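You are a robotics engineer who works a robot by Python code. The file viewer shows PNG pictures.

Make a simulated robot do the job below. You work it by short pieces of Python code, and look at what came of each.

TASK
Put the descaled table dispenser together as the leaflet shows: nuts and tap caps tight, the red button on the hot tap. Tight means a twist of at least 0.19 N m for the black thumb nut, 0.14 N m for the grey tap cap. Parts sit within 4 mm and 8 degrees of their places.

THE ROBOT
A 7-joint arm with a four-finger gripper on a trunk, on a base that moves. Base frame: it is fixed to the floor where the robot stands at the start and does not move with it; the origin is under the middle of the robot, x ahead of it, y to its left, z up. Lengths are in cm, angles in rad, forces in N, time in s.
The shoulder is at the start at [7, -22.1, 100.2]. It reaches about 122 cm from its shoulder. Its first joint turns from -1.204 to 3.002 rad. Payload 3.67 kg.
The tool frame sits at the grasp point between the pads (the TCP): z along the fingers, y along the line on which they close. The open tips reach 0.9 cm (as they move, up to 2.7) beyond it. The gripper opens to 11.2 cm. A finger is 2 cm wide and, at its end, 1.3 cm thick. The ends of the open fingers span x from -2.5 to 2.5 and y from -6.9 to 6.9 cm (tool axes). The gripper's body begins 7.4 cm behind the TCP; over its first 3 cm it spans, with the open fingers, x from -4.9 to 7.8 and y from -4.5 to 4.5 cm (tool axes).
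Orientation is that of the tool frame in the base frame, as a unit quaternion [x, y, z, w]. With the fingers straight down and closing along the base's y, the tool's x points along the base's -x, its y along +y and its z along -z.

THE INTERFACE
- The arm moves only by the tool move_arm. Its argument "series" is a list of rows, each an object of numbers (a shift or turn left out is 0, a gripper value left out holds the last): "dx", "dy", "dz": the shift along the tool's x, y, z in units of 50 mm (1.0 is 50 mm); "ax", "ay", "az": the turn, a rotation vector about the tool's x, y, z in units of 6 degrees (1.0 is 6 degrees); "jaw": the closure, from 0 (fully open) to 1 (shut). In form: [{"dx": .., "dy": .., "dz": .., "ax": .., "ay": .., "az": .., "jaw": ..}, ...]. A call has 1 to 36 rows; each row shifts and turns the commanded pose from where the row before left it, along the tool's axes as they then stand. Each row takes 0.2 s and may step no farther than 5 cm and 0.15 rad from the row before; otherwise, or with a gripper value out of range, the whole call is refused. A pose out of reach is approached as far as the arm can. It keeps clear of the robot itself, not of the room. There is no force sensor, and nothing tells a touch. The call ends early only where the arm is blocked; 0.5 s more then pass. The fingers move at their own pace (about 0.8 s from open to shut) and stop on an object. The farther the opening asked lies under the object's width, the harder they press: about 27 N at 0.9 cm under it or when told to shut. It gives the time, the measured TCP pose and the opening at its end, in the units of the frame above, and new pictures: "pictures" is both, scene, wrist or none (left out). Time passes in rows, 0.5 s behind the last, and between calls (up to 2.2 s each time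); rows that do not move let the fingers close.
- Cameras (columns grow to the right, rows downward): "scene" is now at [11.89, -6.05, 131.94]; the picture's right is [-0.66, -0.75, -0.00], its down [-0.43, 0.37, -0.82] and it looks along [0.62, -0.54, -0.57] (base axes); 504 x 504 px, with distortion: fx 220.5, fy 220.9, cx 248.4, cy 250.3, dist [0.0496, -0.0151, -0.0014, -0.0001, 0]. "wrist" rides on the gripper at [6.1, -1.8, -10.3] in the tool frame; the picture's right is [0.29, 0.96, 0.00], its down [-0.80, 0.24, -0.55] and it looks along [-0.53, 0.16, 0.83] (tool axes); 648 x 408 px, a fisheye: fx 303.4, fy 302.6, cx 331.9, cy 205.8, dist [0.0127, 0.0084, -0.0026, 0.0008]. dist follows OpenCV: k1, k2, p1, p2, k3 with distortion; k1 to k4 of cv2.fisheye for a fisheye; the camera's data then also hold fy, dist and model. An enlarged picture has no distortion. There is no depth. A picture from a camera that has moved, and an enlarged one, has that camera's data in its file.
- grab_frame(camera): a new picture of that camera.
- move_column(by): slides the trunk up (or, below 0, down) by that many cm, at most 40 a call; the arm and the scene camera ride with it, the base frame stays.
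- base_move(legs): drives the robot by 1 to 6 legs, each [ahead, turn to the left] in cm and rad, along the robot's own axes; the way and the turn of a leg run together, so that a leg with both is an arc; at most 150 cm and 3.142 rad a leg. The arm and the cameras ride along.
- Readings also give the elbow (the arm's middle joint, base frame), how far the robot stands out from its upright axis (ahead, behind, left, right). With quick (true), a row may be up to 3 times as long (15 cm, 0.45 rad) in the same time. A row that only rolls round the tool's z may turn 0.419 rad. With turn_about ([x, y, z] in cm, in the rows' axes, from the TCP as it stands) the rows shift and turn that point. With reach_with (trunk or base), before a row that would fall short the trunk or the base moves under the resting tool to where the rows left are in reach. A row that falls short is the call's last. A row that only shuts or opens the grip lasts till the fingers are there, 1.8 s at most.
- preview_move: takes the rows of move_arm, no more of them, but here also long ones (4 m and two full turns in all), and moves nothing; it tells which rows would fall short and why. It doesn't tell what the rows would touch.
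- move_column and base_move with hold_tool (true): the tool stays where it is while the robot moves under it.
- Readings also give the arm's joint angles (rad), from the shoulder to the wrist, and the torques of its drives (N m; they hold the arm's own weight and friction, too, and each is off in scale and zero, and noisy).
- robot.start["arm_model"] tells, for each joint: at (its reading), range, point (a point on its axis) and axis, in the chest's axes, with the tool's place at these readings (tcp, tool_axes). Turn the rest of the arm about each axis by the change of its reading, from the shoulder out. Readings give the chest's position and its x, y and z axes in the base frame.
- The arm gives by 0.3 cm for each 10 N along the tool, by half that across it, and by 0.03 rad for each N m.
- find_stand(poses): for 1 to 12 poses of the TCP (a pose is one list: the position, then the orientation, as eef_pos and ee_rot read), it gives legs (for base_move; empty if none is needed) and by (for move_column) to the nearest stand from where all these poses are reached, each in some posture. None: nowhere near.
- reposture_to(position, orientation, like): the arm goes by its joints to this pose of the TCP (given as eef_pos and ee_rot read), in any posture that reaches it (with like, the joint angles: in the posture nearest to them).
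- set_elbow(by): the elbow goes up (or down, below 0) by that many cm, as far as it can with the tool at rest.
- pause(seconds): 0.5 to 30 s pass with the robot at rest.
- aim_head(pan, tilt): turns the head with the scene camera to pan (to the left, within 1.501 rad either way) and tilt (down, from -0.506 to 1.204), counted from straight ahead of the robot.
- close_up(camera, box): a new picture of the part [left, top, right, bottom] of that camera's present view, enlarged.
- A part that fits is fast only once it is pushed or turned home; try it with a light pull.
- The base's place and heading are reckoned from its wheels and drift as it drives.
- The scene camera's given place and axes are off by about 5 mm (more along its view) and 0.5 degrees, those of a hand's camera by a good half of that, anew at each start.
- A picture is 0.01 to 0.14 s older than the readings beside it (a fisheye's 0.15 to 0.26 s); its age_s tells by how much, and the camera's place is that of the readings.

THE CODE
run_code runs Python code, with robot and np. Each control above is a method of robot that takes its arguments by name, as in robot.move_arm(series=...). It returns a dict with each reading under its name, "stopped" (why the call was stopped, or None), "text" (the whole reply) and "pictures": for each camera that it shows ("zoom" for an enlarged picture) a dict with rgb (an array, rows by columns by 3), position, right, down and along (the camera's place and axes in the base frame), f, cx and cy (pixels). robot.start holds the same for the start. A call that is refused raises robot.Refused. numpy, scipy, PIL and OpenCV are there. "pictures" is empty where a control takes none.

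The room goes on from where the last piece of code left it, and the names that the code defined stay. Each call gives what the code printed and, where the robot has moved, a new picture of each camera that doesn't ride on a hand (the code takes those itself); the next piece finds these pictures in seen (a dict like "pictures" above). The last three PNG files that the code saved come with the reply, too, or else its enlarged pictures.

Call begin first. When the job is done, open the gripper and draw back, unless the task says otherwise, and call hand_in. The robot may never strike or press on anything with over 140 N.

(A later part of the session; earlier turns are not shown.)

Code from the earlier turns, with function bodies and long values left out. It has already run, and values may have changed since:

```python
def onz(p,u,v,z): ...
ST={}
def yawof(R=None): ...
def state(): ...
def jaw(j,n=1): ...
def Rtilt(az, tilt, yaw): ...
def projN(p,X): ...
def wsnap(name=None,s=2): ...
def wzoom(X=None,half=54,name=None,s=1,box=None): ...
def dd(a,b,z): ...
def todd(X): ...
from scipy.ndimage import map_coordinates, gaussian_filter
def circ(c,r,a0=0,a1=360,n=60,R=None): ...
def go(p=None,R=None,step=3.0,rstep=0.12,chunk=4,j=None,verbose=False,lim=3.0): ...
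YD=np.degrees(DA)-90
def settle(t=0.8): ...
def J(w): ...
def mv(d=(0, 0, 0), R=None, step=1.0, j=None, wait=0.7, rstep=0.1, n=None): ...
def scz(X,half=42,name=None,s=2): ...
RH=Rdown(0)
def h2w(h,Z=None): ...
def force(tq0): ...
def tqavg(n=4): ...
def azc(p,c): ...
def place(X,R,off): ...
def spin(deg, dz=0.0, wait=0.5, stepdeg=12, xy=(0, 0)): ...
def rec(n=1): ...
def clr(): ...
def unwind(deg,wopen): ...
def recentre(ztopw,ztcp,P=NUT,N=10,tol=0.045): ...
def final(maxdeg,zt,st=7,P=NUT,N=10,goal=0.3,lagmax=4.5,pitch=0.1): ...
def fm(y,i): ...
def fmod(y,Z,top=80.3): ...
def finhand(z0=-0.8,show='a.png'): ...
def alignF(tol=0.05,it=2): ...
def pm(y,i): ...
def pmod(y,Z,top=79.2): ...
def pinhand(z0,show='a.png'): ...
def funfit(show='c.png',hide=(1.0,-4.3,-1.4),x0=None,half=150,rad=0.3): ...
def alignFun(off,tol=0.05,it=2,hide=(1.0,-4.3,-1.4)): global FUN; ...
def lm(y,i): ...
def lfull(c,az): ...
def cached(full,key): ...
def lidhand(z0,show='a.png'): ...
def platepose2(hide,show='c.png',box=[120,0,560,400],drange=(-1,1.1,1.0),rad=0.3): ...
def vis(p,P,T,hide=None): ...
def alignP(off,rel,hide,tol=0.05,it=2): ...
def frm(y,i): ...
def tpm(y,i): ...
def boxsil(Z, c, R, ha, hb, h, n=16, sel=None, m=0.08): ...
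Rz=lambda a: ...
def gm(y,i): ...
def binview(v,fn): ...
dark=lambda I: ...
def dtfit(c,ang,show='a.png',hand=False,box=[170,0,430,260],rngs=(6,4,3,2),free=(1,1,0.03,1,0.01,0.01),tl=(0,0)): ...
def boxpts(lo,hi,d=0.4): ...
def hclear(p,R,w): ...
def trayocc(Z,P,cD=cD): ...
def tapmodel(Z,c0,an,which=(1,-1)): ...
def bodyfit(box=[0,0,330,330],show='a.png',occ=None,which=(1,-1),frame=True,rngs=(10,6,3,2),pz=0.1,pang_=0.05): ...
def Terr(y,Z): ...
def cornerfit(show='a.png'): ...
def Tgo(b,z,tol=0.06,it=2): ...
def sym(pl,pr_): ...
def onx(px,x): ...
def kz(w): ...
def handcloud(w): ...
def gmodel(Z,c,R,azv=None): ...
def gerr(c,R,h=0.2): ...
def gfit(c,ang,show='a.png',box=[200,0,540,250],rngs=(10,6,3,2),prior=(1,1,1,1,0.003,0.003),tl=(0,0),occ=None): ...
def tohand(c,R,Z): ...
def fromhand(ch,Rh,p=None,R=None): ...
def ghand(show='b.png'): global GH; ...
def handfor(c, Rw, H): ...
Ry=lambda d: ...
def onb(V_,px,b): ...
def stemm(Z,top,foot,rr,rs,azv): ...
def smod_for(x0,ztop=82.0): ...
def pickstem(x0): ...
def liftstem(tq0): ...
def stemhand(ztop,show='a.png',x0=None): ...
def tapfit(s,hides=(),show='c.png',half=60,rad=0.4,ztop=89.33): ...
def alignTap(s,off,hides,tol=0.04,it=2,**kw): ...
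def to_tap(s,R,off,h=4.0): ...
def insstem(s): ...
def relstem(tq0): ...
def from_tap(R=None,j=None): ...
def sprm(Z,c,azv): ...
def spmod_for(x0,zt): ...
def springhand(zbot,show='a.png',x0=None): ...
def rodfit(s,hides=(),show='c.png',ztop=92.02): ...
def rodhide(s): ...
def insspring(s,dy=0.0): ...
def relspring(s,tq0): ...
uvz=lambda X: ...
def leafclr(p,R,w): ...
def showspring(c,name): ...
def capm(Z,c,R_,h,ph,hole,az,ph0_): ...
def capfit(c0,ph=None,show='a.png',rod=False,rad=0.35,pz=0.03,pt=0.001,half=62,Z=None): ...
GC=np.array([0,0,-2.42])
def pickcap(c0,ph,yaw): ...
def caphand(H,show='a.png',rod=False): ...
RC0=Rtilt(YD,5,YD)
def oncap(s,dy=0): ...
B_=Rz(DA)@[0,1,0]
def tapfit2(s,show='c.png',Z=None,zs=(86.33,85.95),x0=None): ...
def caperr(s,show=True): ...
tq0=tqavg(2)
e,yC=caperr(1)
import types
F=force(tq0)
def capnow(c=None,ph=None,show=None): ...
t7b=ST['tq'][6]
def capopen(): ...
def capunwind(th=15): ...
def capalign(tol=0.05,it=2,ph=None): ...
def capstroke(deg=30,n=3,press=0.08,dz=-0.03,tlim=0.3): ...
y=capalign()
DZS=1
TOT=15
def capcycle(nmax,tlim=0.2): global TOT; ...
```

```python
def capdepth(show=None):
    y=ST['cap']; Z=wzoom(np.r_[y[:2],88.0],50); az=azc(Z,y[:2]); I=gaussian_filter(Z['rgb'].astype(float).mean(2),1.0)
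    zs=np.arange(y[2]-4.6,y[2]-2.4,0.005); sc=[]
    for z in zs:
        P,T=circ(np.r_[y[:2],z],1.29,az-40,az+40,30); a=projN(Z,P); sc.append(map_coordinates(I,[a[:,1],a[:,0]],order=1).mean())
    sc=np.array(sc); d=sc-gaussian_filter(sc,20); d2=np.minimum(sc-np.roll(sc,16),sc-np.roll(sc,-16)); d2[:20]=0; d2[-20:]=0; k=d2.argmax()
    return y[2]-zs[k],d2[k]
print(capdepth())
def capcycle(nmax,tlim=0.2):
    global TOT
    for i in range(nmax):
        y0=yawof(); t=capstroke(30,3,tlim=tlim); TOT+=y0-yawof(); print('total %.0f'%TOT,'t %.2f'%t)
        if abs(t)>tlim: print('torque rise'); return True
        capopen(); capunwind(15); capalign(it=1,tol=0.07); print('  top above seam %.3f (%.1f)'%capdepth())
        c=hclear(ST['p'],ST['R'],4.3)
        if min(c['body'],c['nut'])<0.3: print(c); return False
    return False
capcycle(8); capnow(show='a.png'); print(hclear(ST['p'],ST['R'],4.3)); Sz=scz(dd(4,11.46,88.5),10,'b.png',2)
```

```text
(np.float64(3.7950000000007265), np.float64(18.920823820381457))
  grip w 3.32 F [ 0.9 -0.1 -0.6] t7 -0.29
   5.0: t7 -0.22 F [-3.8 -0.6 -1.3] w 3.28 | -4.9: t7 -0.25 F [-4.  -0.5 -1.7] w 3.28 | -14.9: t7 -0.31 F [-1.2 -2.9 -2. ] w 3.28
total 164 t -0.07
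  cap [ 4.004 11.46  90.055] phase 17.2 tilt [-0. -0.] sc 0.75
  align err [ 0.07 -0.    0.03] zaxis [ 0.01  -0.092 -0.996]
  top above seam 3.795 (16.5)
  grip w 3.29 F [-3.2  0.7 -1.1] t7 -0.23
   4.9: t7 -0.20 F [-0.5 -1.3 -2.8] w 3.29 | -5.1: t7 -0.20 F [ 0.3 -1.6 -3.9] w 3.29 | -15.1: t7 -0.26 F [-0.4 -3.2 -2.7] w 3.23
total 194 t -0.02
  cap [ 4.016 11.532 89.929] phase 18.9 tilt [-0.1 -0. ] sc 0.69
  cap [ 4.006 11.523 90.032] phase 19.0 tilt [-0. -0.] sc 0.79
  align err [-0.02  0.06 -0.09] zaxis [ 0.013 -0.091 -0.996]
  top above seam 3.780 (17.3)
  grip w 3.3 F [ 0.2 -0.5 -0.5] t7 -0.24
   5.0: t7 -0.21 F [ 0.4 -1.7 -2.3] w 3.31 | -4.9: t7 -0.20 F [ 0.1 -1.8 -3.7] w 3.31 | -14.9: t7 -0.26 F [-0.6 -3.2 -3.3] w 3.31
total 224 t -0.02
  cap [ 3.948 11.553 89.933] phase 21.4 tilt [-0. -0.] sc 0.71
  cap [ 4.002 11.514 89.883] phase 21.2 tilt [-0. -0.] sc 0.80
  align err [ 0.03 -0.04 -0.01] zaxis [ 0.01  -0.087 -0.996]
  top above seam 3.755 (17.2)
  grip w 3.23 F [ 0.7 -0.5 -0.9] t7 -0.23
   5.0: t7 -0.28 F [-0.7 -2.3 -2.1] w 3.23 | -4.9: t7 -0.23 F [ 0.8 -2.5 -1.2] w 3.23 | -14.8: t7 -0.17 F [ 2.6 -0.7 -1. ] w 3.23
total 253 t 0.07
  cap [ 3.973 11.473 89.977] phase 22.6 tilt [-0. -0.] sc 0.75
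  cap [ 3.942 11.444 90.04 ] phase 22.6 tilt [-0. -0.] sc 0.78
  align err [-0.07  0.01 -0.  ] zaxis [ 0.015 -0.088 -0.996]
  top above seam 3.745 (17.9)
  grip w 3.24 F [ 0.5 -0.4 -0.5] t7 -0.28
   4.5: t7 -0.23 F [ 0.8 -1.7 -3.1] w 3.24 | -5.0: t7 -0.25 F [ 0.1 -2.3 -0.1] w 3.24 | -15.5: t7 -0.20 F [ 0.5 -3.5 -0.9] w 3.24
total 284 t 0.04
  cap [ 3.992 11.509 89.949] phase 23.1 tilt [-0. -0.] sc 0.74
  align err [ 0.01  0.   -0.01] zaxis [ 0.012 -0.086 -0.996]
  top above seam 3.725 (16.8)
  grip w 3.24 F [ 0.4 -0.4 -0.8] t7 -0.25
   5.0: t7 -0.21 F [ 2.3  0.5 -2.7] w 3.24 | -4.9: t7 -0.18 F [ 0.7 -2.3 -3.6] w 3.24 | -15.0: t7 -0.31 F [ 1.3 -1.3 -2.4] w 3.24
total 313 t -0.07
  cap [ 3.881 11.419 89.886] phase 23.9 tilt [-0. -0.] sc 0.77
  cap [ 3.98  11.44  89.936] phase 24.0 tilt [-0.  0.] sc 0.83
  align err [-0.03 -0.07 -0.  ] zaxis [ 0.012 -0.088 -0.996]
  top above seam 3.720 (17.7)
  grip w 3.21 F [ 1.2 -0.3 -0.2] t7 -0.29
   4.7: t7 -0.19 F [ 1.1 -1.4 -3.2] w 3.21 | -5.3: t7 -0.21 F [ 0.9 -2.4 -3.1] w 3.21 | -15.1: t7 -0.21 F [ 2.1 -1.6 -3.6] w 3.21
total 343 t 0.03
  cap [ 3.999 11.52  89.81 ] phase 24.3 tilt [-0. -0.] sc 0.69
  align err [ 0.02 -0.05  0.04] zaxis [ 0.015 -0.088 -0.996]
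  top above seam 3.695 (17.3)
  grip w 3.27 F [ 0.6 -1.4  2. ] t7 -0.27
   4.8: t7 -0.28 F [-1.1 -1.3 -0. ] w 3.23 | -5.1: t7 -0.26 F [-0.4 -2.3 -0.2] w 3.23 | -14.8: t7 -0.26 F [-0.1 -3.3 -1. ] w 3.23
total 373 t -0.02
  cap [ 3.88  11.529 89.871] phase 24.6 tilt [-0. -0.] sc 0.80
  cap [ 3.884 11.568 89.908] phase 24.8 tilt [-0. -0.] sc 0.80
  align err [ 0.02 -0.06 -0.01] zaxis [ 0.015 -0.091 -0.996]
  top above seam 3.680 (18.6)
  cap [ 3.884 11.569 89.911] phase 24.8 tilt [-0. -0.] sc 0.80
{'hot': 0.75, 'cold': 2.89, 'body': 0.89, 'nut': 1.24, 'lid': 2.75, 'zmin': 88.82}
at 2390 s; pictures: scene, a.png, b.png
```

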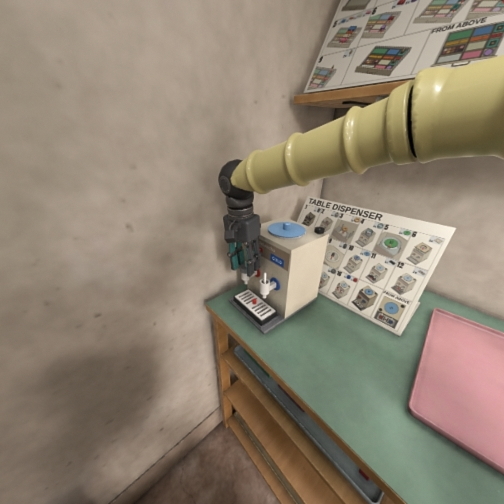

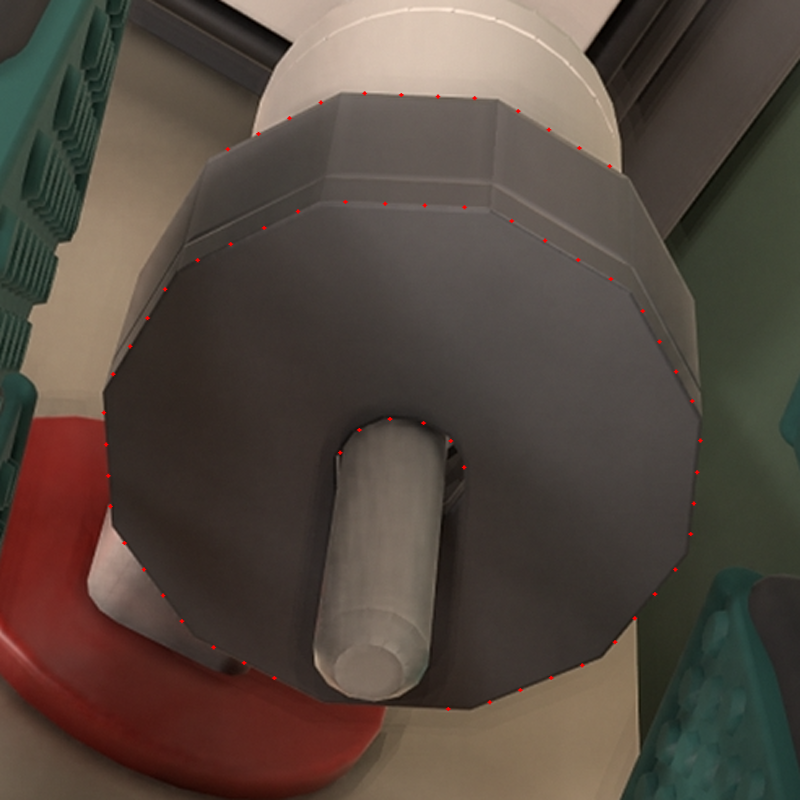

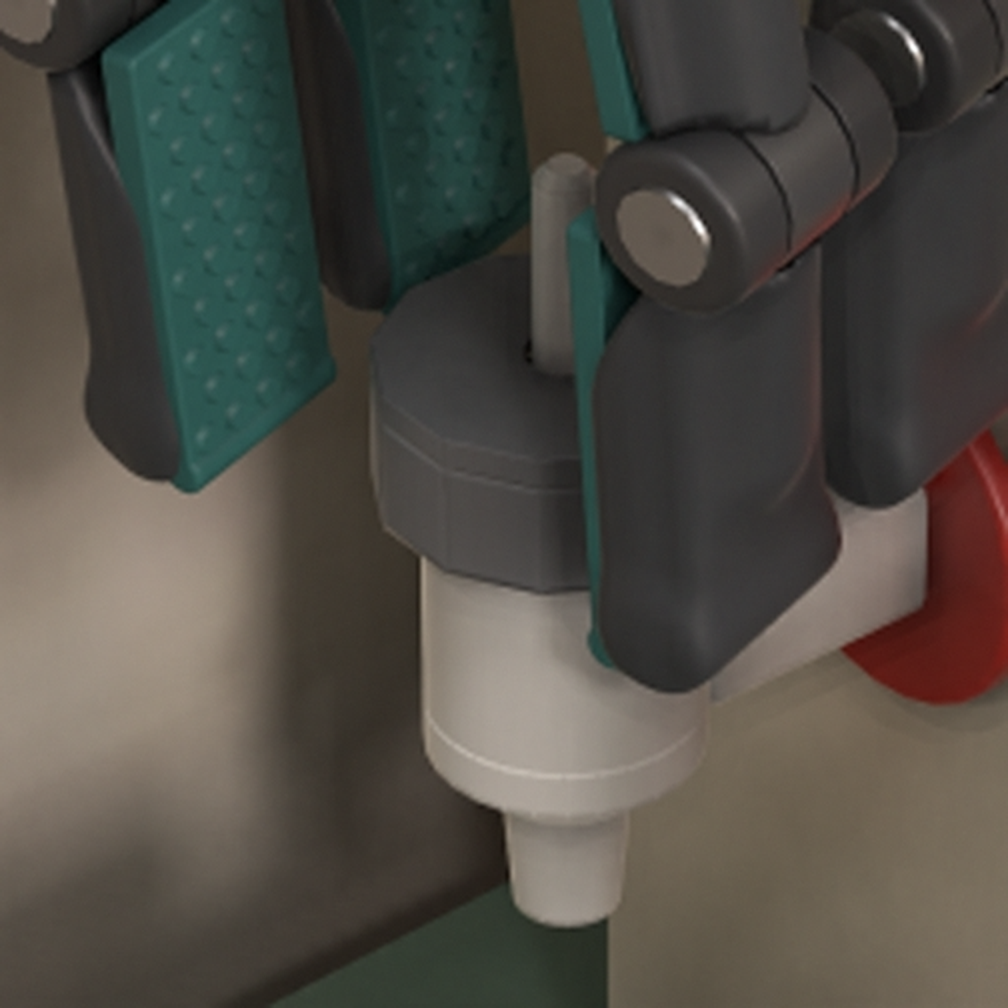

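```python
capcycle(10,tlim=0.16); capnow(show='a.png'); print(hclear(ST['p'],ST['R'],4.3),ST['w'],yawof()-YD)
```

```text
grip w 3.26 F [ 0.6 -0.9 -0.2] t7 -0.27
   4.6: t7 -0.27 F [-0.  -1.8 -2.1] w 3.26 | -5.3: t7 -0.26 F [ 0.1 -2.7 -0.2] w 3.26 | -15.0: t7 -0.26 F [-1.  -3.9 -2.4] w 3.26
total 402 t -0.02
  cap [ 4.006 11.524 89.975] phase 25.3 tilt [-0. -0.] sc 0.77
  align err [-0.05  0.04  0.03] zaxis [ 0.011 -0.09  -0.996]
  top above seam 3.670 (17.1)
  grip w 3.26 F [ 0.4 -0.5 -0.4] t7 -0.27
   5.0: t7 -0.28 F [-3.2 -0.9  0.2] w 3.26 | -5.3: t7 -0.26 F [-2.9 -1.8  0.1] w 3.26 | -15.0: t7 -0.27 F [-3.4 -2.1  0.3] w 3.26
total 432 t -0.03
  cap [ 4.076 11.544 89.895] phase 26.3 tilt [ 0. -0.] sc 0.75
  align err [0.02 0.03 0.02] zaxis [ 0.009 -0.086 -0.996]
  top above seam 3.660 (16.3)
  grip w 3.29 F [ 0.6 -0.1 -0.6] t7 -0.25
   4.8: t7 -0.17 F [ 0.6 -2.6 -1.2] w 3.29 | -5.2: t7 -0.21 F [ 0.6 -2.7 -1. ] w 3.29 | -15.0: t7 -0.18 F [ 1.3 -4.  -1.1] w 3.29
total 462 t 0.06
  cap [ 4.002 11.602 89.787] phase 26.7 tilt [-0. -0.] sc 0.70
  align err [0.01 0.04 0.06] zaxis [ 0.017 -0.089 -0.996]
  top above seam 3.630 (17.9)
  grip w 3.27 F [ 0.2 -0.4 -0.2] t7 -0.23
   5.4: t7 -0.29 F [-0.3 -1.9  0.5] w 3.27 | -4.6: t7 -0.31 F [-0.4 -2.5  0.6] w 3.27 | -14.8: t7 -0.17 F [ 1.6 -2.4 -1.3] w 3.27
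total 492 t 0.07
  cap [ 4.059 11.511 89.745] phase 26.9 tilt [-0. -0.] sc 0.77
  align err [0.03 0.   0.06] zaxis [ 0.016 -0.086 -0.996]
  top above seam 3.615 (18.2)
  grip w 3.23 F [-0.1 -0.5 -0.7] t7 -0.17
   5.0: t7 -0.25 F [-0.  -2.2 -2.7] w 3.23 | -5.0: t7 -0.25 F [-0.  -2.7 -2.6] w 3.23 | -15.0: t7 -0.20 F [ 0.4 -4.  -3.6] w 3.23
total 522 t 0.04
  cap [ 4.092 11.495 89.701] phase 26.8 tilt [-0. -0.] sc 0.74
  align err [0.05 0.02 0.  ] zaxis [ 0.016 -0.086 -0.996]
  top above seam 3.605 (17.5)
  grip w 3.28 F [-0.5 -0.7 -0.4] t7 -0.18
   5.0: t7 -0.18 F [ 0.5 -1.6 -3.4] w 3.28 | -5.0: t7 -0.22 F [ 0.5 -3.2 -3.1] w 3.24 | -14.9: t7 -0.20 F [ 0.3 -4.  -3.4] w 3.24
total 552 t 0.04
  cap [ 4.052 11.502 89.826] phase 27.0 tilt [ 0. -0.] sc 0.76
  cap [ 4.055 11.506 89.835] phase 27.0 tilt [ 0. -0.] sc 0.82
  align err [0.02 0.08 0.09] zaxis [ 0.014 -0.09  -0.996]
  top above seam 3.580 (17.0)
  grip w 3.3 F [ 0.4 -0.2 -0.9] t7 -0.19
   5.0: t7 -0.16 F [ 3.   0.7 -0.8] w 3.30 | -5.1: t7 -0.19 F [ 1.2 -2.6 -0.9] w 3.30 | -15.0: t7 -0.26 F [ 1.  -4.3 -0.6] w 3.30
total 581 t -0.02
  cap [ 3.989 11.543 89.868] phase 26.9 tilt [-0. -0.] sc 0.85
  align err [-0.02  0.03  0.01] zaxis [ 0.012 -0.093 -0.996]
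  top above seam 3.565 (17.0)
  grip w 3.26 F [ 0.2 -0.2 -0.3] t7 -0.20
   4.9: t7 -0.17 F [ 3.4  1.5 -0.5] w 3.26 | -5.4: t7 -0.23 F [ 2.7 -0.1 -0.2] w 3.26 | -15.1: t7 -0.27 F [ 1.7 -1.1  0. ] w 3.21
total 611 t -0.03
  cap [ 4.051 11.486 89.772] phase 26.7 tilt [-0. -0.] sc 0.77
  align err [ 0.05 -0.04 -0.02] zaxis [ 0.015 -0.088 -0.996]
  top above seam 3.555 (17.5)
  grip w 3.23 F [ 0.8 -1.1  2.3] t7 -0.16
   5.0: t7 -0.27 F [-1.4 -4.6 -1.8] w 3.23 | -5.3: t7 -0.26 F [-1.6 -5.4 -2. ] w 3.23 | -15.0: t7 -0.16 F [ 0.4 -4.3 -3.5] w 3.23
total 641 t 0.08
  cap [ 3.975 11.468 89.707] phase 26.4 tilt [-0. -0.] sc 0.77
  align err [ 0.03 -0.01  0.01] zaxis [ 0.01  -0.087 -0.996]
  top above seam 3.540 (15.9)
  grip w 3.24 F [ 0.8 -0.7 -1.1] t7 -0.26
   4.9: t7 -0.19 F [ 0.9 -1.6 -1. ] w 3.24 | -5.0: t7 -0.17 F [ 1.5 -3.1 -1.7] w 3.24 | -14.9: t7 -0.17 F [ 4.8 -4.9 -2.2] w 3.24
total 671 t 0.07
  cap [ 3.902 11.548 89.712] phase 26.5 tilt [-0. -0.] sc 0.81
  align err [ 0.04  0.04 -0.02] zaxis [ 0.015 -0.088 -0.996]
  top above seam 3.515 (16.8)
  cap [ 3.902 11.546 89.711] phase 26.5 tilt [-0. -0.] sc 0.77
{'hot': 0.72, 'cold': 2.84, 'body': 0.7, 'nut': 1.06, 'lid': 2.56, 'zmin': 88.69} 4.24 15.060918649330091
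at 2509 s; pictures: scene, a.png
```

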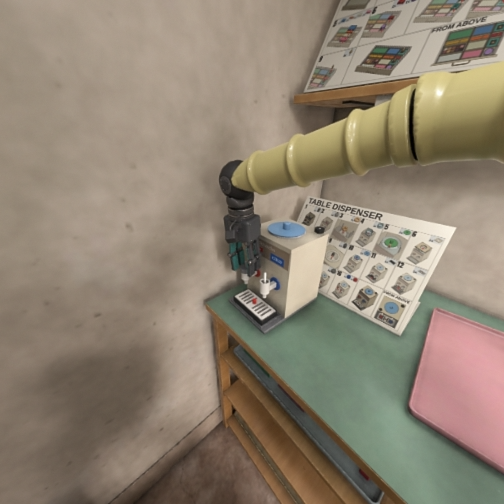

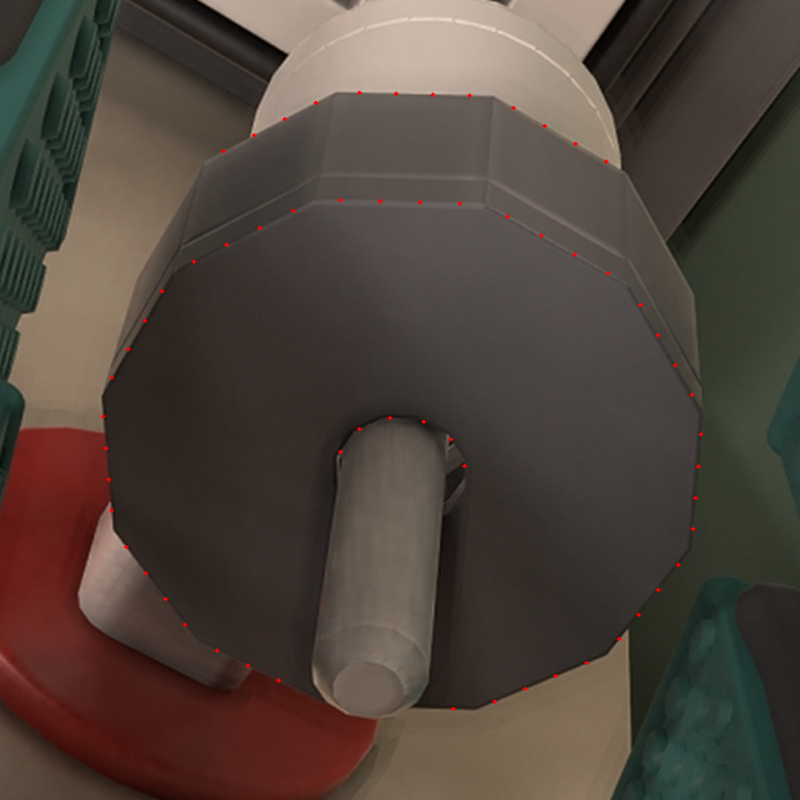

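```python
capcycle(8,tlim=0.16); capnow(show='a.png'); print(hclear(ST['p'],ST['R'],4.3),ST['w'],yawof()-YD)
```

```text
grip w 3.27 F [-0.1 -0.6 -0.8] t7 -0.16
   4.7: t7 -0.30 F [ 0.  -2.2  0.1] w 3.27 | -5.2: t7 -0.26 F [ 1.1 -3.2 -0.4] w 3.27 | -15.1: t7 -0.19 F [ 1.2 -4.  -1.2] w 3.27
total 701 t 0.05
  cap [ 3.952 11.54  89.686] phase 26.6 tilt [-0. -0.] sc 0.76
  cap [ 3.964 11.539 89.671] phase 26.4 tilt [-0. -0.] sc 0.76
  align err [ 0.01 -0.08  0.  ] zaxis [ 0.017 -0.089 -0.996]
  top above seam 3.505 (18.9)
  grip w 3.23 F [ 0.9 -0.6 -0.7] t7 -0.21
   5.1: t7 -0.21 F [ 0.5 -1.6 -3. ] w 3.23 | -5.2: t7 -0.20 F [ 0.7 -2.4 -3.6] w 3.23 | -15.0: t7 -0.22 F [ 0.6 -3.5 -3.6] w 3.23
total 731 t 0.02
  cap [ 3.974 11.603 89.677] phase 26.7 tilt [-0. -0.] sc 0.76
  cap [ 3.945 11.596 89.683] phase 26.5 tilt [ 0. -0.] sc 0.75
  align err [-0.02 -0.09 -0.06] zaxis [ 0.015 -0.091 -0.996]
  top above seam 3.490 (18.2)
  grip w 3.24 F [ 0.4 -0.3 -0.6] t7 -0.25
   4.9: t7 -0.29 F [ 2.5  1.5 -0.7] w 3.24 | -4.9: t7 -0.30 F [ 0.2 -1.8  0. ] w 3.24 | -15.1: t7 -0.19 F [ 2.9 -0.4 -1.6] w 3.24
total 761 t 0.05
  cap [ 3.949 11.507 89.654] phase 26.7 tilt [-0. -0.] sc 0.76
  cap [ 3.969 11.506 89.703] phase 26.7 tilt [ 0. -0.] sc 0.83
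  align err [ 0.02 -0.   -0.01] zaxis [ 0.015 -0.088 -0.996]
  top above seam 3.470 (16.4)
  grip w 3.26 F [ 0.2 -0.1 -0.4] t7 -0.23
   5.0: t7 -0.17 F [ 0.8 -1.5 -0.4] w 3.26 | -4.8: t7 -0.21 F [ 1.  -2.6 -0.9] w 3.26 | -15.0: t7 -0.24 F [ 1.  -3.5 -1.4] w 3.26
total 791 t 0.00
  cap [ 3.951 11.543 89.667] phase 26.8 tilt [ 0. -0.] sc 0.79
  align err [-0.02  0.03  0.03] zaxis [ 0.012 -0.088 -0.996]
  top above seam 3.450 (16.5)
  grip w 3.27 F [-0.4 -0.6 -0.1] t7 -0.19
   5.3: t7 -0.24 F [ 2.7  1.1 -2.9] w 3.27 | -5.0: t7 -0.26 F [ 2.3 -0.  -2.4] w 3.27 | -15.1: t7 -0.25 F [ 0.5 -2.3 -3.5] w 3.27
total 821 t -0.01
  cap [ 3.912 11.532 89.652] phase 26.9 tilt [-0. -0.] sc 0.82
  align err [0.03 0.01 0.01] zaxis [ 0.008 -0.088 -0.996]
  top above seam 3.440 (17.2)
  grip w 3.22 F [ 0.  -0.6 -0.6] t7 -0.19
   5.2: t7 -0.21 F [ 0.9 -1.7 -3.2] w 3.22 | -4.9: t7 -0.19 F [ 0.5 -2.6 -3.5] w 3.22 | -14.6: t7 -0.29 F [-0.2 -3.  -0.6] w 3.22
total 851 t -0.05
  cap [ 3.851 11.527 89.67 ] phase 27.2 tilt [-0. -0.] sc 0.74
  align err [ 0.06 -0.03 -0.02] zaxis [ 0.013 -0.084 -0.996]
  top above seam 3.430 (15.9)
  grip w 3.27 F [-0.1 -0.8 -0.7] t7 -0.19
   4.7: t7 -0.19 F [-2.9 -0.  -1.3] w 3.27 | -5.3: t7 -0.20 F [ 0.5 -2.8 -4.4] w 3.27 | -15.0: t7 -0.20 F [-1.1 -5.4 -1.6] w 3.27
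total 881 t 0.04
  cap [ 3.933 11.645 89.636] phase 27.0 tilt [-0. -0.] sc 0.78
  cap [ 3.991 11.578 89.625] phase 27.0 tilt [-0. -0.] sc 0.79
  align err [ 0.01 -0.01  0.05] zaxis [ 0.015 -0.088 -0.996]
  top above seam 3.400 (18.6)
  grip w 3.26 F [ 0.6 -0.6 -0.8] t7 -0.16
   4.7: t7 -0.20 F [1.7 1.2 0.2] w 3.26 | -4.8: t7 -0.12 F [ 0.1 -1.7 -2.3] w 3.26 | -14.8: t7 -0.03 F [ 1.8 -1.9 -2.2] w 3.26
total 911 t 0.21
torque rise
  cap [ 3.886 11.564 89.57 ] phase 27.4 tilt [0. 0.] sc 0.91
{'hot': 0.67, 'cold': 2.79, 'body': 0.87, 'nut': 0.89, 'lid': 3.19, 'zmin': 88.53} 3.26 -14.81307071532217
at 2601 s; pictures: scene, a.png
```

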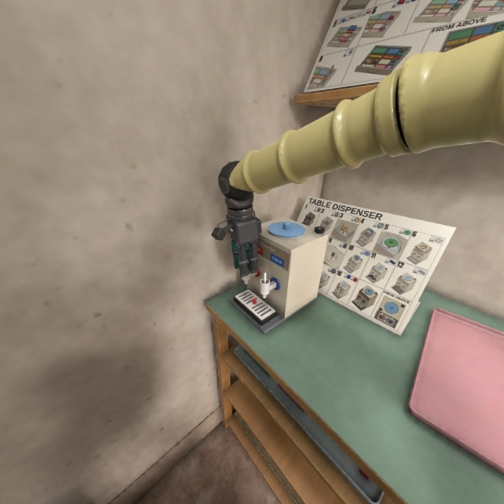

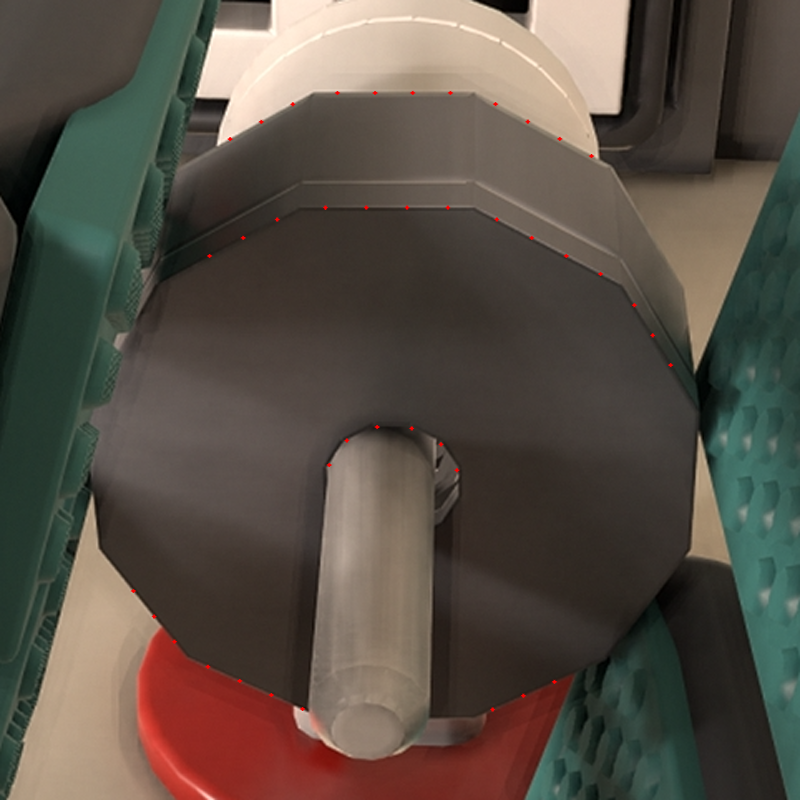

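```python
print(tqavg(4)[6]+0.24)
def captight(goal=0.33,st=4,maxdeg=30):
    tq=tqavg(2); jaw(J(3.6)); jaw(J(3.2)); jaw(1); settle(0.5); tqavg(2); F=force(tq); print('  grip w',ST['w'],'F',F[:3].round(1),'t7 %.2f'%ST['tq'][6])
    mv(np.r_[-F[:2]*0.012*(np.linalg.norm(F[:2])>1.5),-0.06-0.02*F[2]],wait=0.5); done=0; ph=ST['cap'][3]
    while done<maxdeg:
        spin(st,0.002); done+=st; d=tqavg(3)[6]+0.24; F=force(tq); print('%.1f: twist %.2f F %s w %.2f'%(yawof()-YD,d,F[:3].round(1),ST['w']),end=''); y=capnow()
        if d>goal: return True
    return False
spin(-2,0); capopen(); capunwind(15); capalign(it=1,tol=0.06); print('top above seam %.3f'%capdepth()[0]); print('free t7',tqavg(4)[6]+0.24)
print(captight())
```

```text
0.09749999999999998
  cap [ 4.023 11.558 89.657] phase 28.9 tilt [-0. -0.] sc 0.80
  align err [ 0.02  0.02 -0.03] zaxis [ 0.012 -0.088 -0.996]
top above seam 3.385
free t7 -0.007500000000000007
  grip w 3.29 F [-0.1 -0.4 -0.8] t7 -0.13
10.9: twist 0.20 F [ 2.4  2.5 -0.6] w 3.29  cap [ 3.948 11.564 89.526] phase 25.4 tilt [ 0. -0.] sc 0.71
7.4: twist 0.40 F [ 1.1 -1.2 -0.2] w 3.29  cap [ 3.998 11.596 89.607] phase 25.3 tilt [0.1 0. ] sc 0.86
True
at 2620 s; pictures: scene, 5242_zoom.png, 5263_zoom.png, 5270_zoom.png
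```

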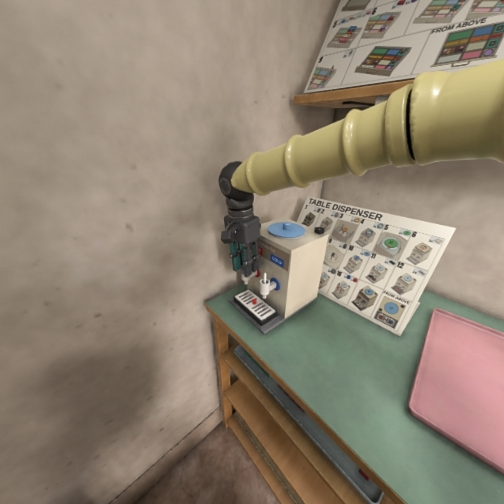

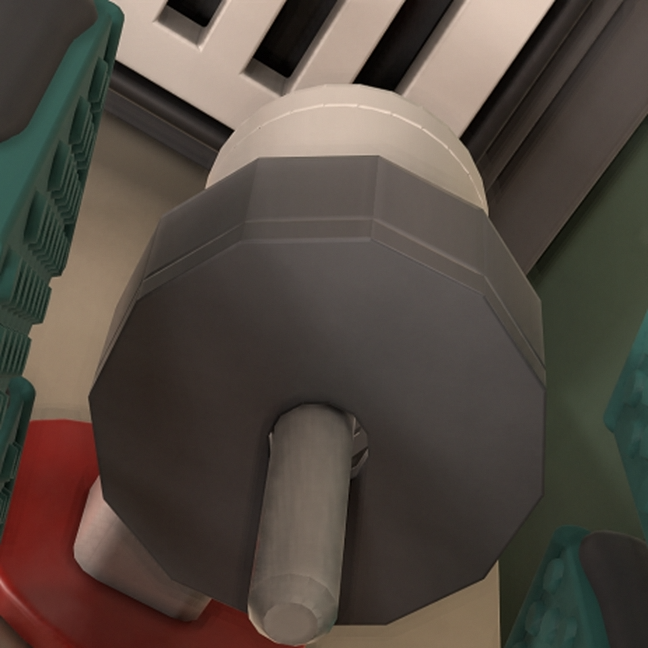

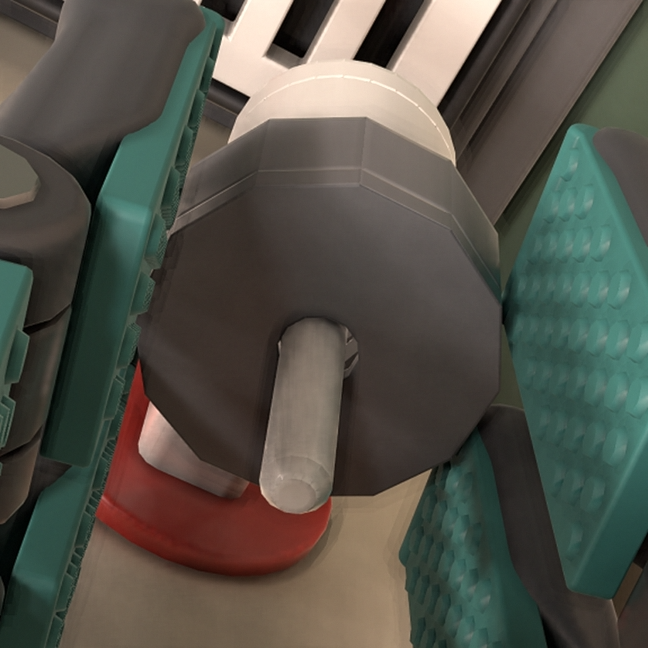

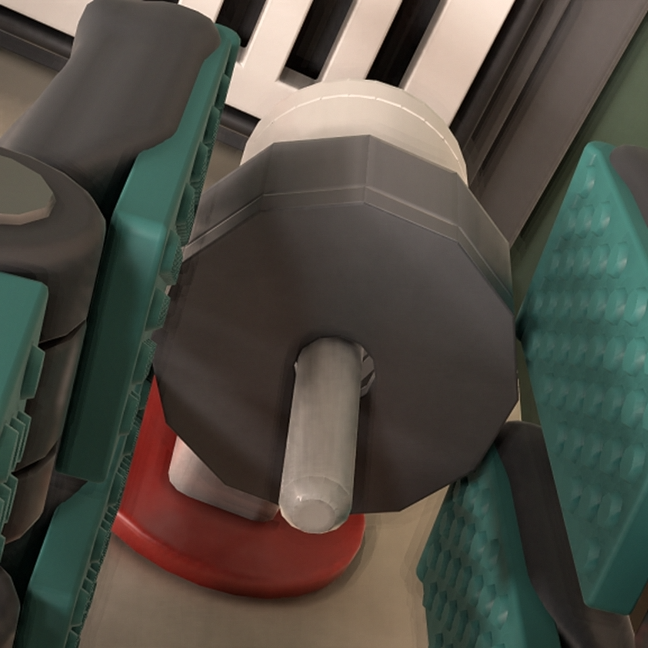

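```python
spin(2.5,0); d=tqavg(3)[6]+0.24; print('%.1f twist %.2f w %.2f'%(yawof()-YD,d,ST['w'])); capnow()
spin(-4,0); print(tqavg(2)[6]+0.24); capopen(); y=capnow(); print('top above seam %.3f'%capdepth()[0]); CAPA=y.copy()
mv([0,0,0],RC0); mv([0,0,1.5]); mv(np.r_[0.5*B_[:2],3.0]); print(hclear(ST['p'],ST['R'],4.3)); W=wsnap('a.png'); y,sc,n=tapfit(-1,(),show='b.png'); print(todd(y),sc,n)
```

```text
4.8 twist 0.44 w 3.32
  cap [ 3.93  11.543 89.608] phase 25.2 tilt [0.1 0. ] sc 0.84
-0.13
  cap [ 3.979 11.537 89.546] phase 25.4 tilt [ 0. -0.] sc 0.79
top above seam 3.385
{'hot': 4.04, 'cold': 5.2, 'body': 2.01, 'nut': 2.96, 'lid': 4.8, 'zmin': 93.11}
[-4.023 11.531 89.272] 0.8690771479285919 85
at 2632 s; pictures: scene, a.png, b.png
```

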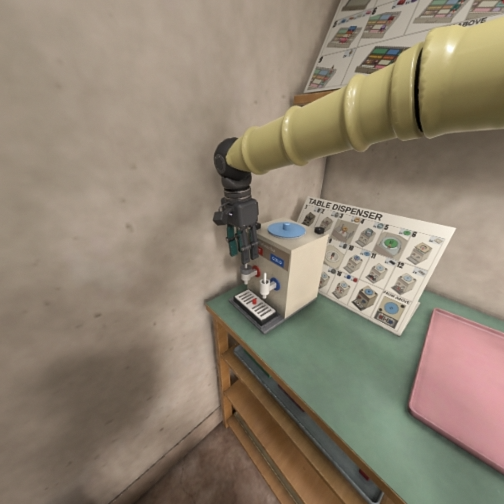

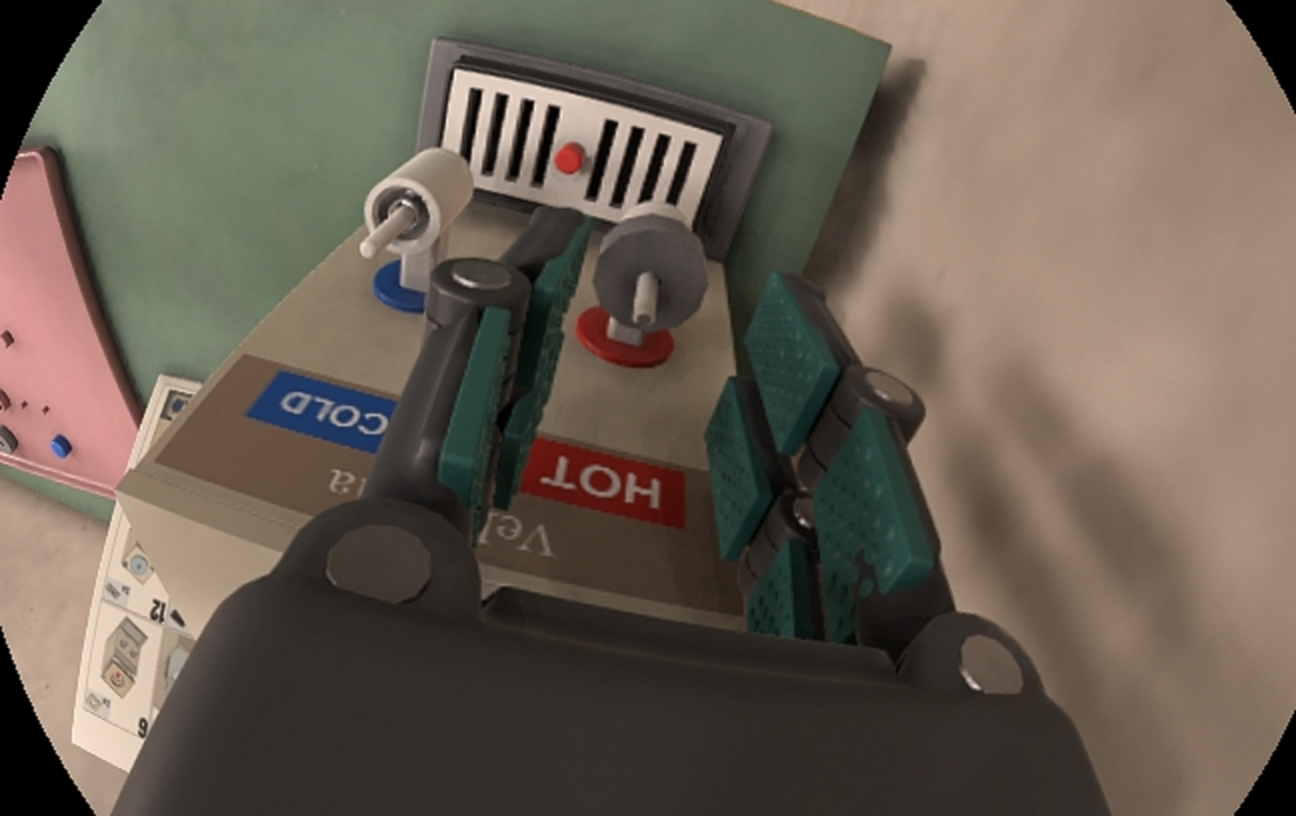

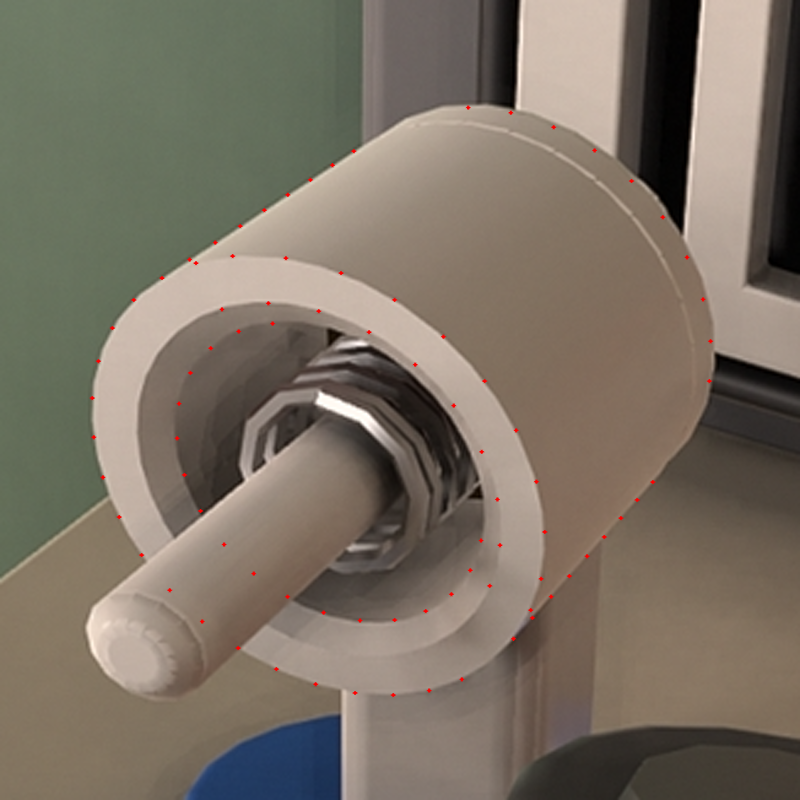

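```python
R=Rtilt(-73,5,-73); from_tap(R); state()
p=place([52.6,-78.35,83.0],R,GC); print(leafclr(p,R,4.2))
go([p[0],p[1],95],R); go(p,R); settle(); W=wsnap('a.png'); Z=wzoom([52.6,-78.35,77.5],60,'b.png')
```

```text
t 2639.8 p [ 70.69 -46.26  99.02] yaw -72.82 zaxis [ 0.026 -0.076 -0.997] w 4.2 
  q [ 2.525  0.716  1.068  2.073 -0.96  -1.419  1.344] tq [ 30.35 -10.    13.22 -12.52  -0.1    0.17  -0.2 ] elbow [22.2, -44.68, 125.02] chest [53.77, 9.61, 92.27]
{'hand': np.float64(29.9), 'ball': np.float64(28.5), 'vmin': np.float64(-91.6), 'umax': np.float64(39.9)}
at 2646 s; pictures: scene, a.png, b.png
```

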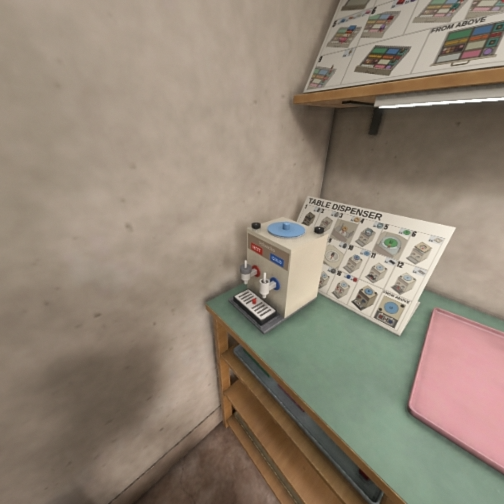

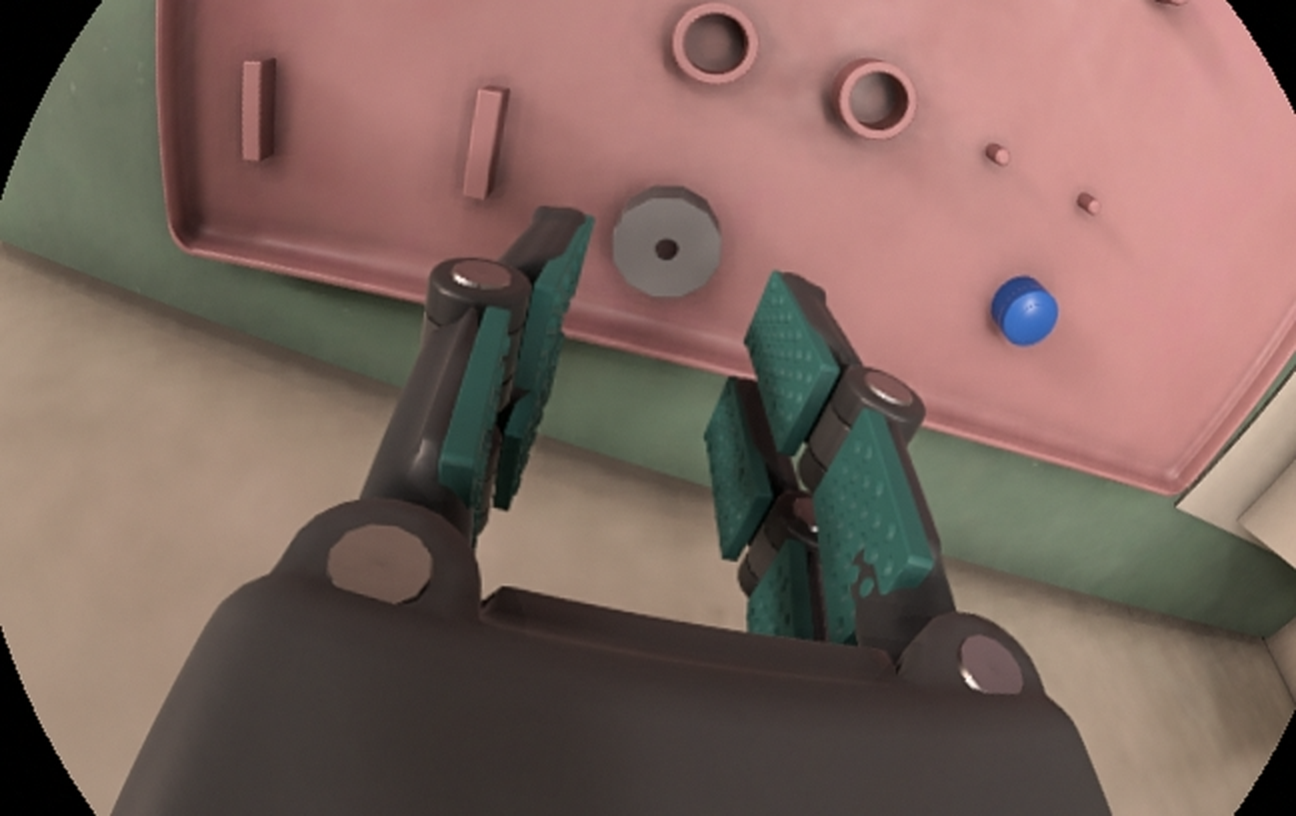

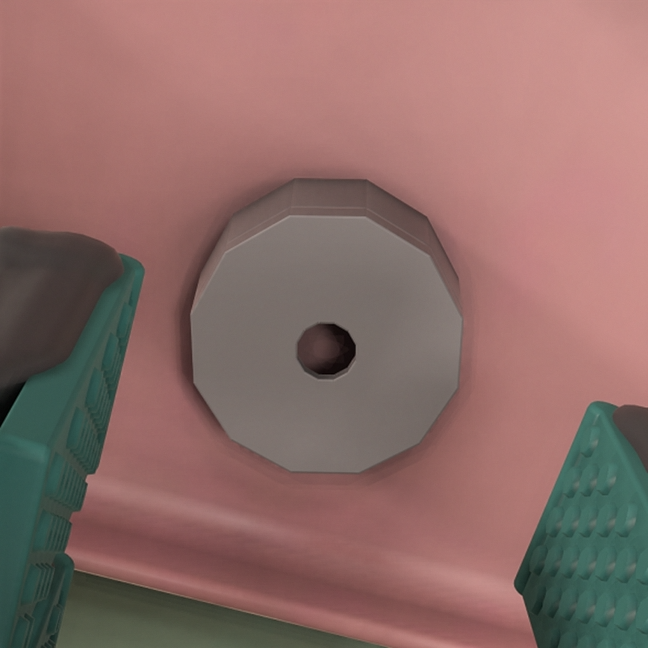

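```python
y=capfit([52.6,-78.35,77.77],None,show='a.png'); print(y,np.degrees(y[3]),ST['sc']); cB=y.copy()
Z=wzoom([52.6,-80.5,77.5],80,'b.png')
```

```text
[ 52.601 -78.341  77.673   0.327   0.      0.   ] 18.74305157240614 0.9414794196404023
at 2646 s; pictures: a.png, b.png
```

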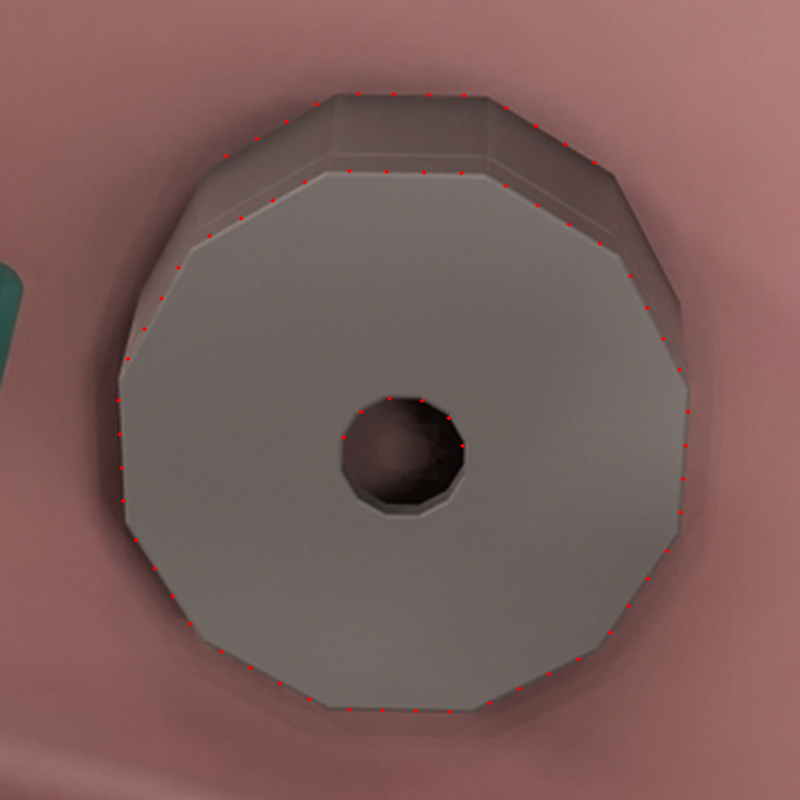

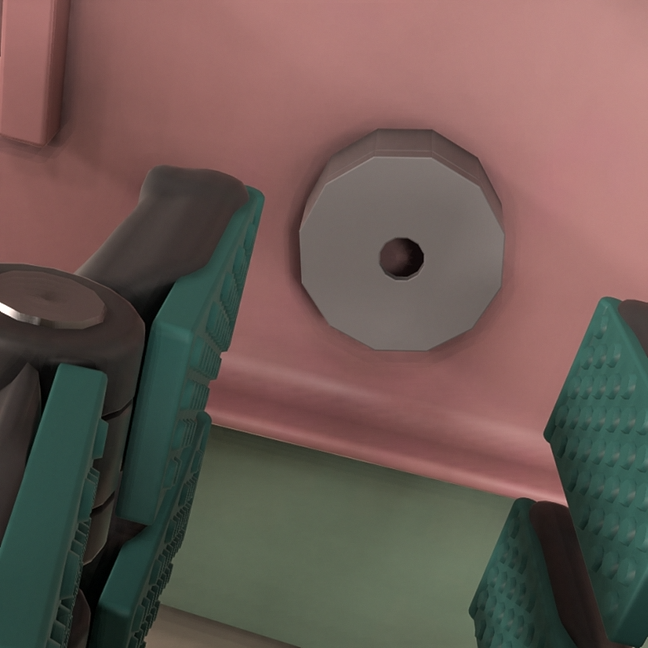

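```python
a=onz(Z,212,423,77.7); b=onz(Z,512,495,77.7); d=(b-a)/np.linalg.norm(b-a); print(a,b,np.degrees(np.arctan2(d[1],d[0]))); n=np.array([d[1],-d[0],0]); print('outer edge of rim from cap centre',(a-cB[:3])@n)
for px in[(350,440),(350,410),(350,385)]: print([(round((onz(Z,*px,z)-cB[:3])@n,2)) for z in(77.7,77.0,76.4)])
for yaw in(-71,-73):
    R=Rtilt(yaw,5,yaw); p=place([*cB[:2],77.38],R,GC); Q=p+handcloud(4.2)@RH@R.T; k=Q[:,2]<78.0; print(yaw,((Q[k]-cB[:3])@n).max(),Q[:,2].min())
```

```text
[ 51.52  -82.974  77.7  ] [ 57.035 -81.045  77.7  ] 19.279604122081658
outer edge of rim from cap centre 4.01688643973505
[np.float64(3.67), np.float64(4.11), np.float64(4.49)]
[np.float64(3.04), np.float64(3.46), np.float64(3.81)]
[np.float64(2.54), np.float64(2.93), np.float64(3.27)]
-71 2.513382702221241 76.7507339483728
-73 2.6300832615271514 76.7507339483728
at 2646 s; pictures: none, as the robot has not moved
```

```python
H=pickcap(cB[:3],cB[3],-71); CH=caphand(H); offC=CH[0]+CH[1]@[0,0,-1.39]; HC=[(CH[0][0],CH[0][1],1.85,offC[2],CH[0][2])]; print(offC,ST['w'])
```

```text
cap [ 52.623 -78.328  77.693   0.331] 0.90 err [ 0.071 -0.194 -1.13 ]
cap [ 52.607 -78.31   77.672   0.325] 0.83 err [ 0.048  0.009 -1.077]
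err [0.117 0.034 0.026]
w 3.27 [-0.175  0.333 -0.072]
in hand [-0.038  0.009 -1.979]
cap in hand [-0.031  0.008 -1.995] world tilt [ 0.124 -0.059] sc 0.70
[-0.151  0.008 -3.38 ] 3.27
at 2665 s; pictures: scene, a.png
```

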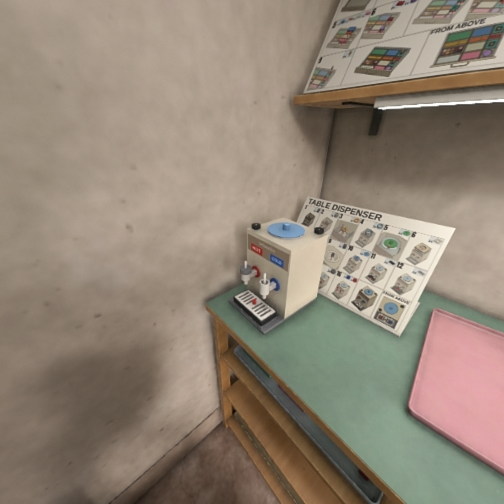

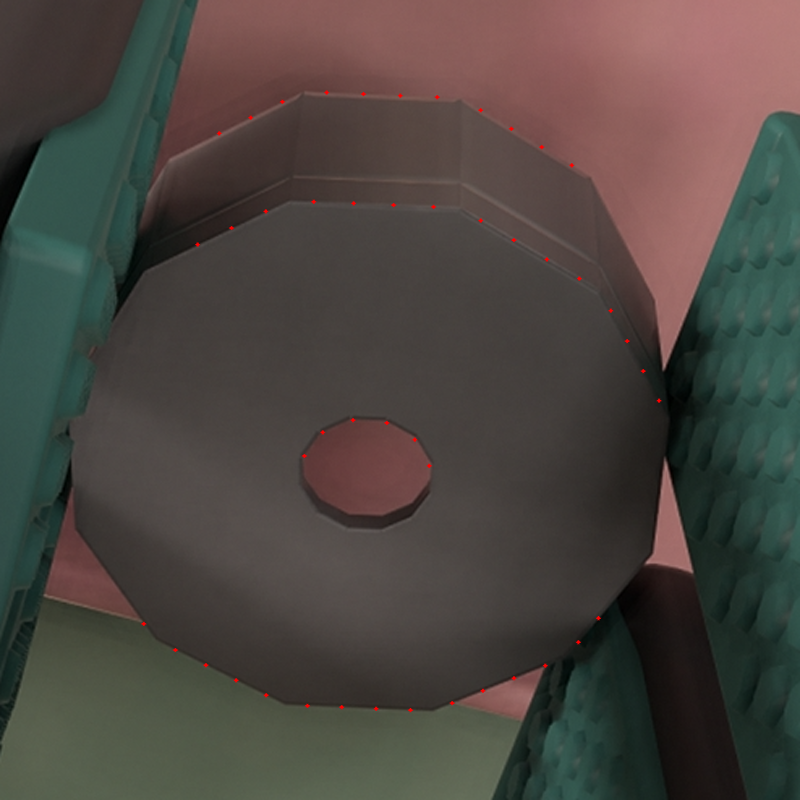

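```python
for th in(-15,0,15):
    R=Rtilt(YD,5,YD+th); print(th,hclear(place(dd(-4,11.5,89.25),R,GC),R,4.3))
to_tap(-1,RC0,offC,5); CH=caphand(CH); offC=CH[0]+CH[1]@[0,0,-1.39]; HC=[(CH[0][0],CH[0][1],1.85,offC[2],CH[0][2])]
e=alignTap(-1,offC,HC+rodhide(-1),0.05,2,show='b.png')
y,sc,n,Z=rodfit(-1,HC); print('rod',todd(y),sc,n)
```

```text
-15 {'hot': 2.98, 'cold': 0.84, 'body': 0.7, 'nut': 6.73, 'lid': 2.56, 'zmin': 88.56}
0 {'hot': 3.25, 'cold': 0.85, 'body': 1.16, 'nut': 6.25, 'lid': 2.59, 'zmin': 88.63}
15 {'hot': 2.97, 'cold': 0.84, 'body': 0.7, 'nut': 6.12, 'lid': 3.03, 'zmin': 88.56}
cap in hand [-0.015  0.007 -2.014] world tilt [-0.349 -0.553] sc 0.81
tap [-4.089 11.514 89.301] 0.86 66 err [-0.039 -0.042] part above top 4.98 tilt [ 17.3 -90.5]
tap [-4.09  11.513 89.3  ] 0.88 66 err [-0.04  -0.043] part above top 4.99 tilt [ 17.3 -90.5]
tap [-4.09  11.513 89.301] 0.87 66 err [-0.04  -0.043] part above top 4.98 tilt [ 17.3 -90.5]
rod [-4.034 11.56  92.02 ] 0.9999999999306829 4
at 2681 s; pictures: scene, a.png, b.png, c.png
```

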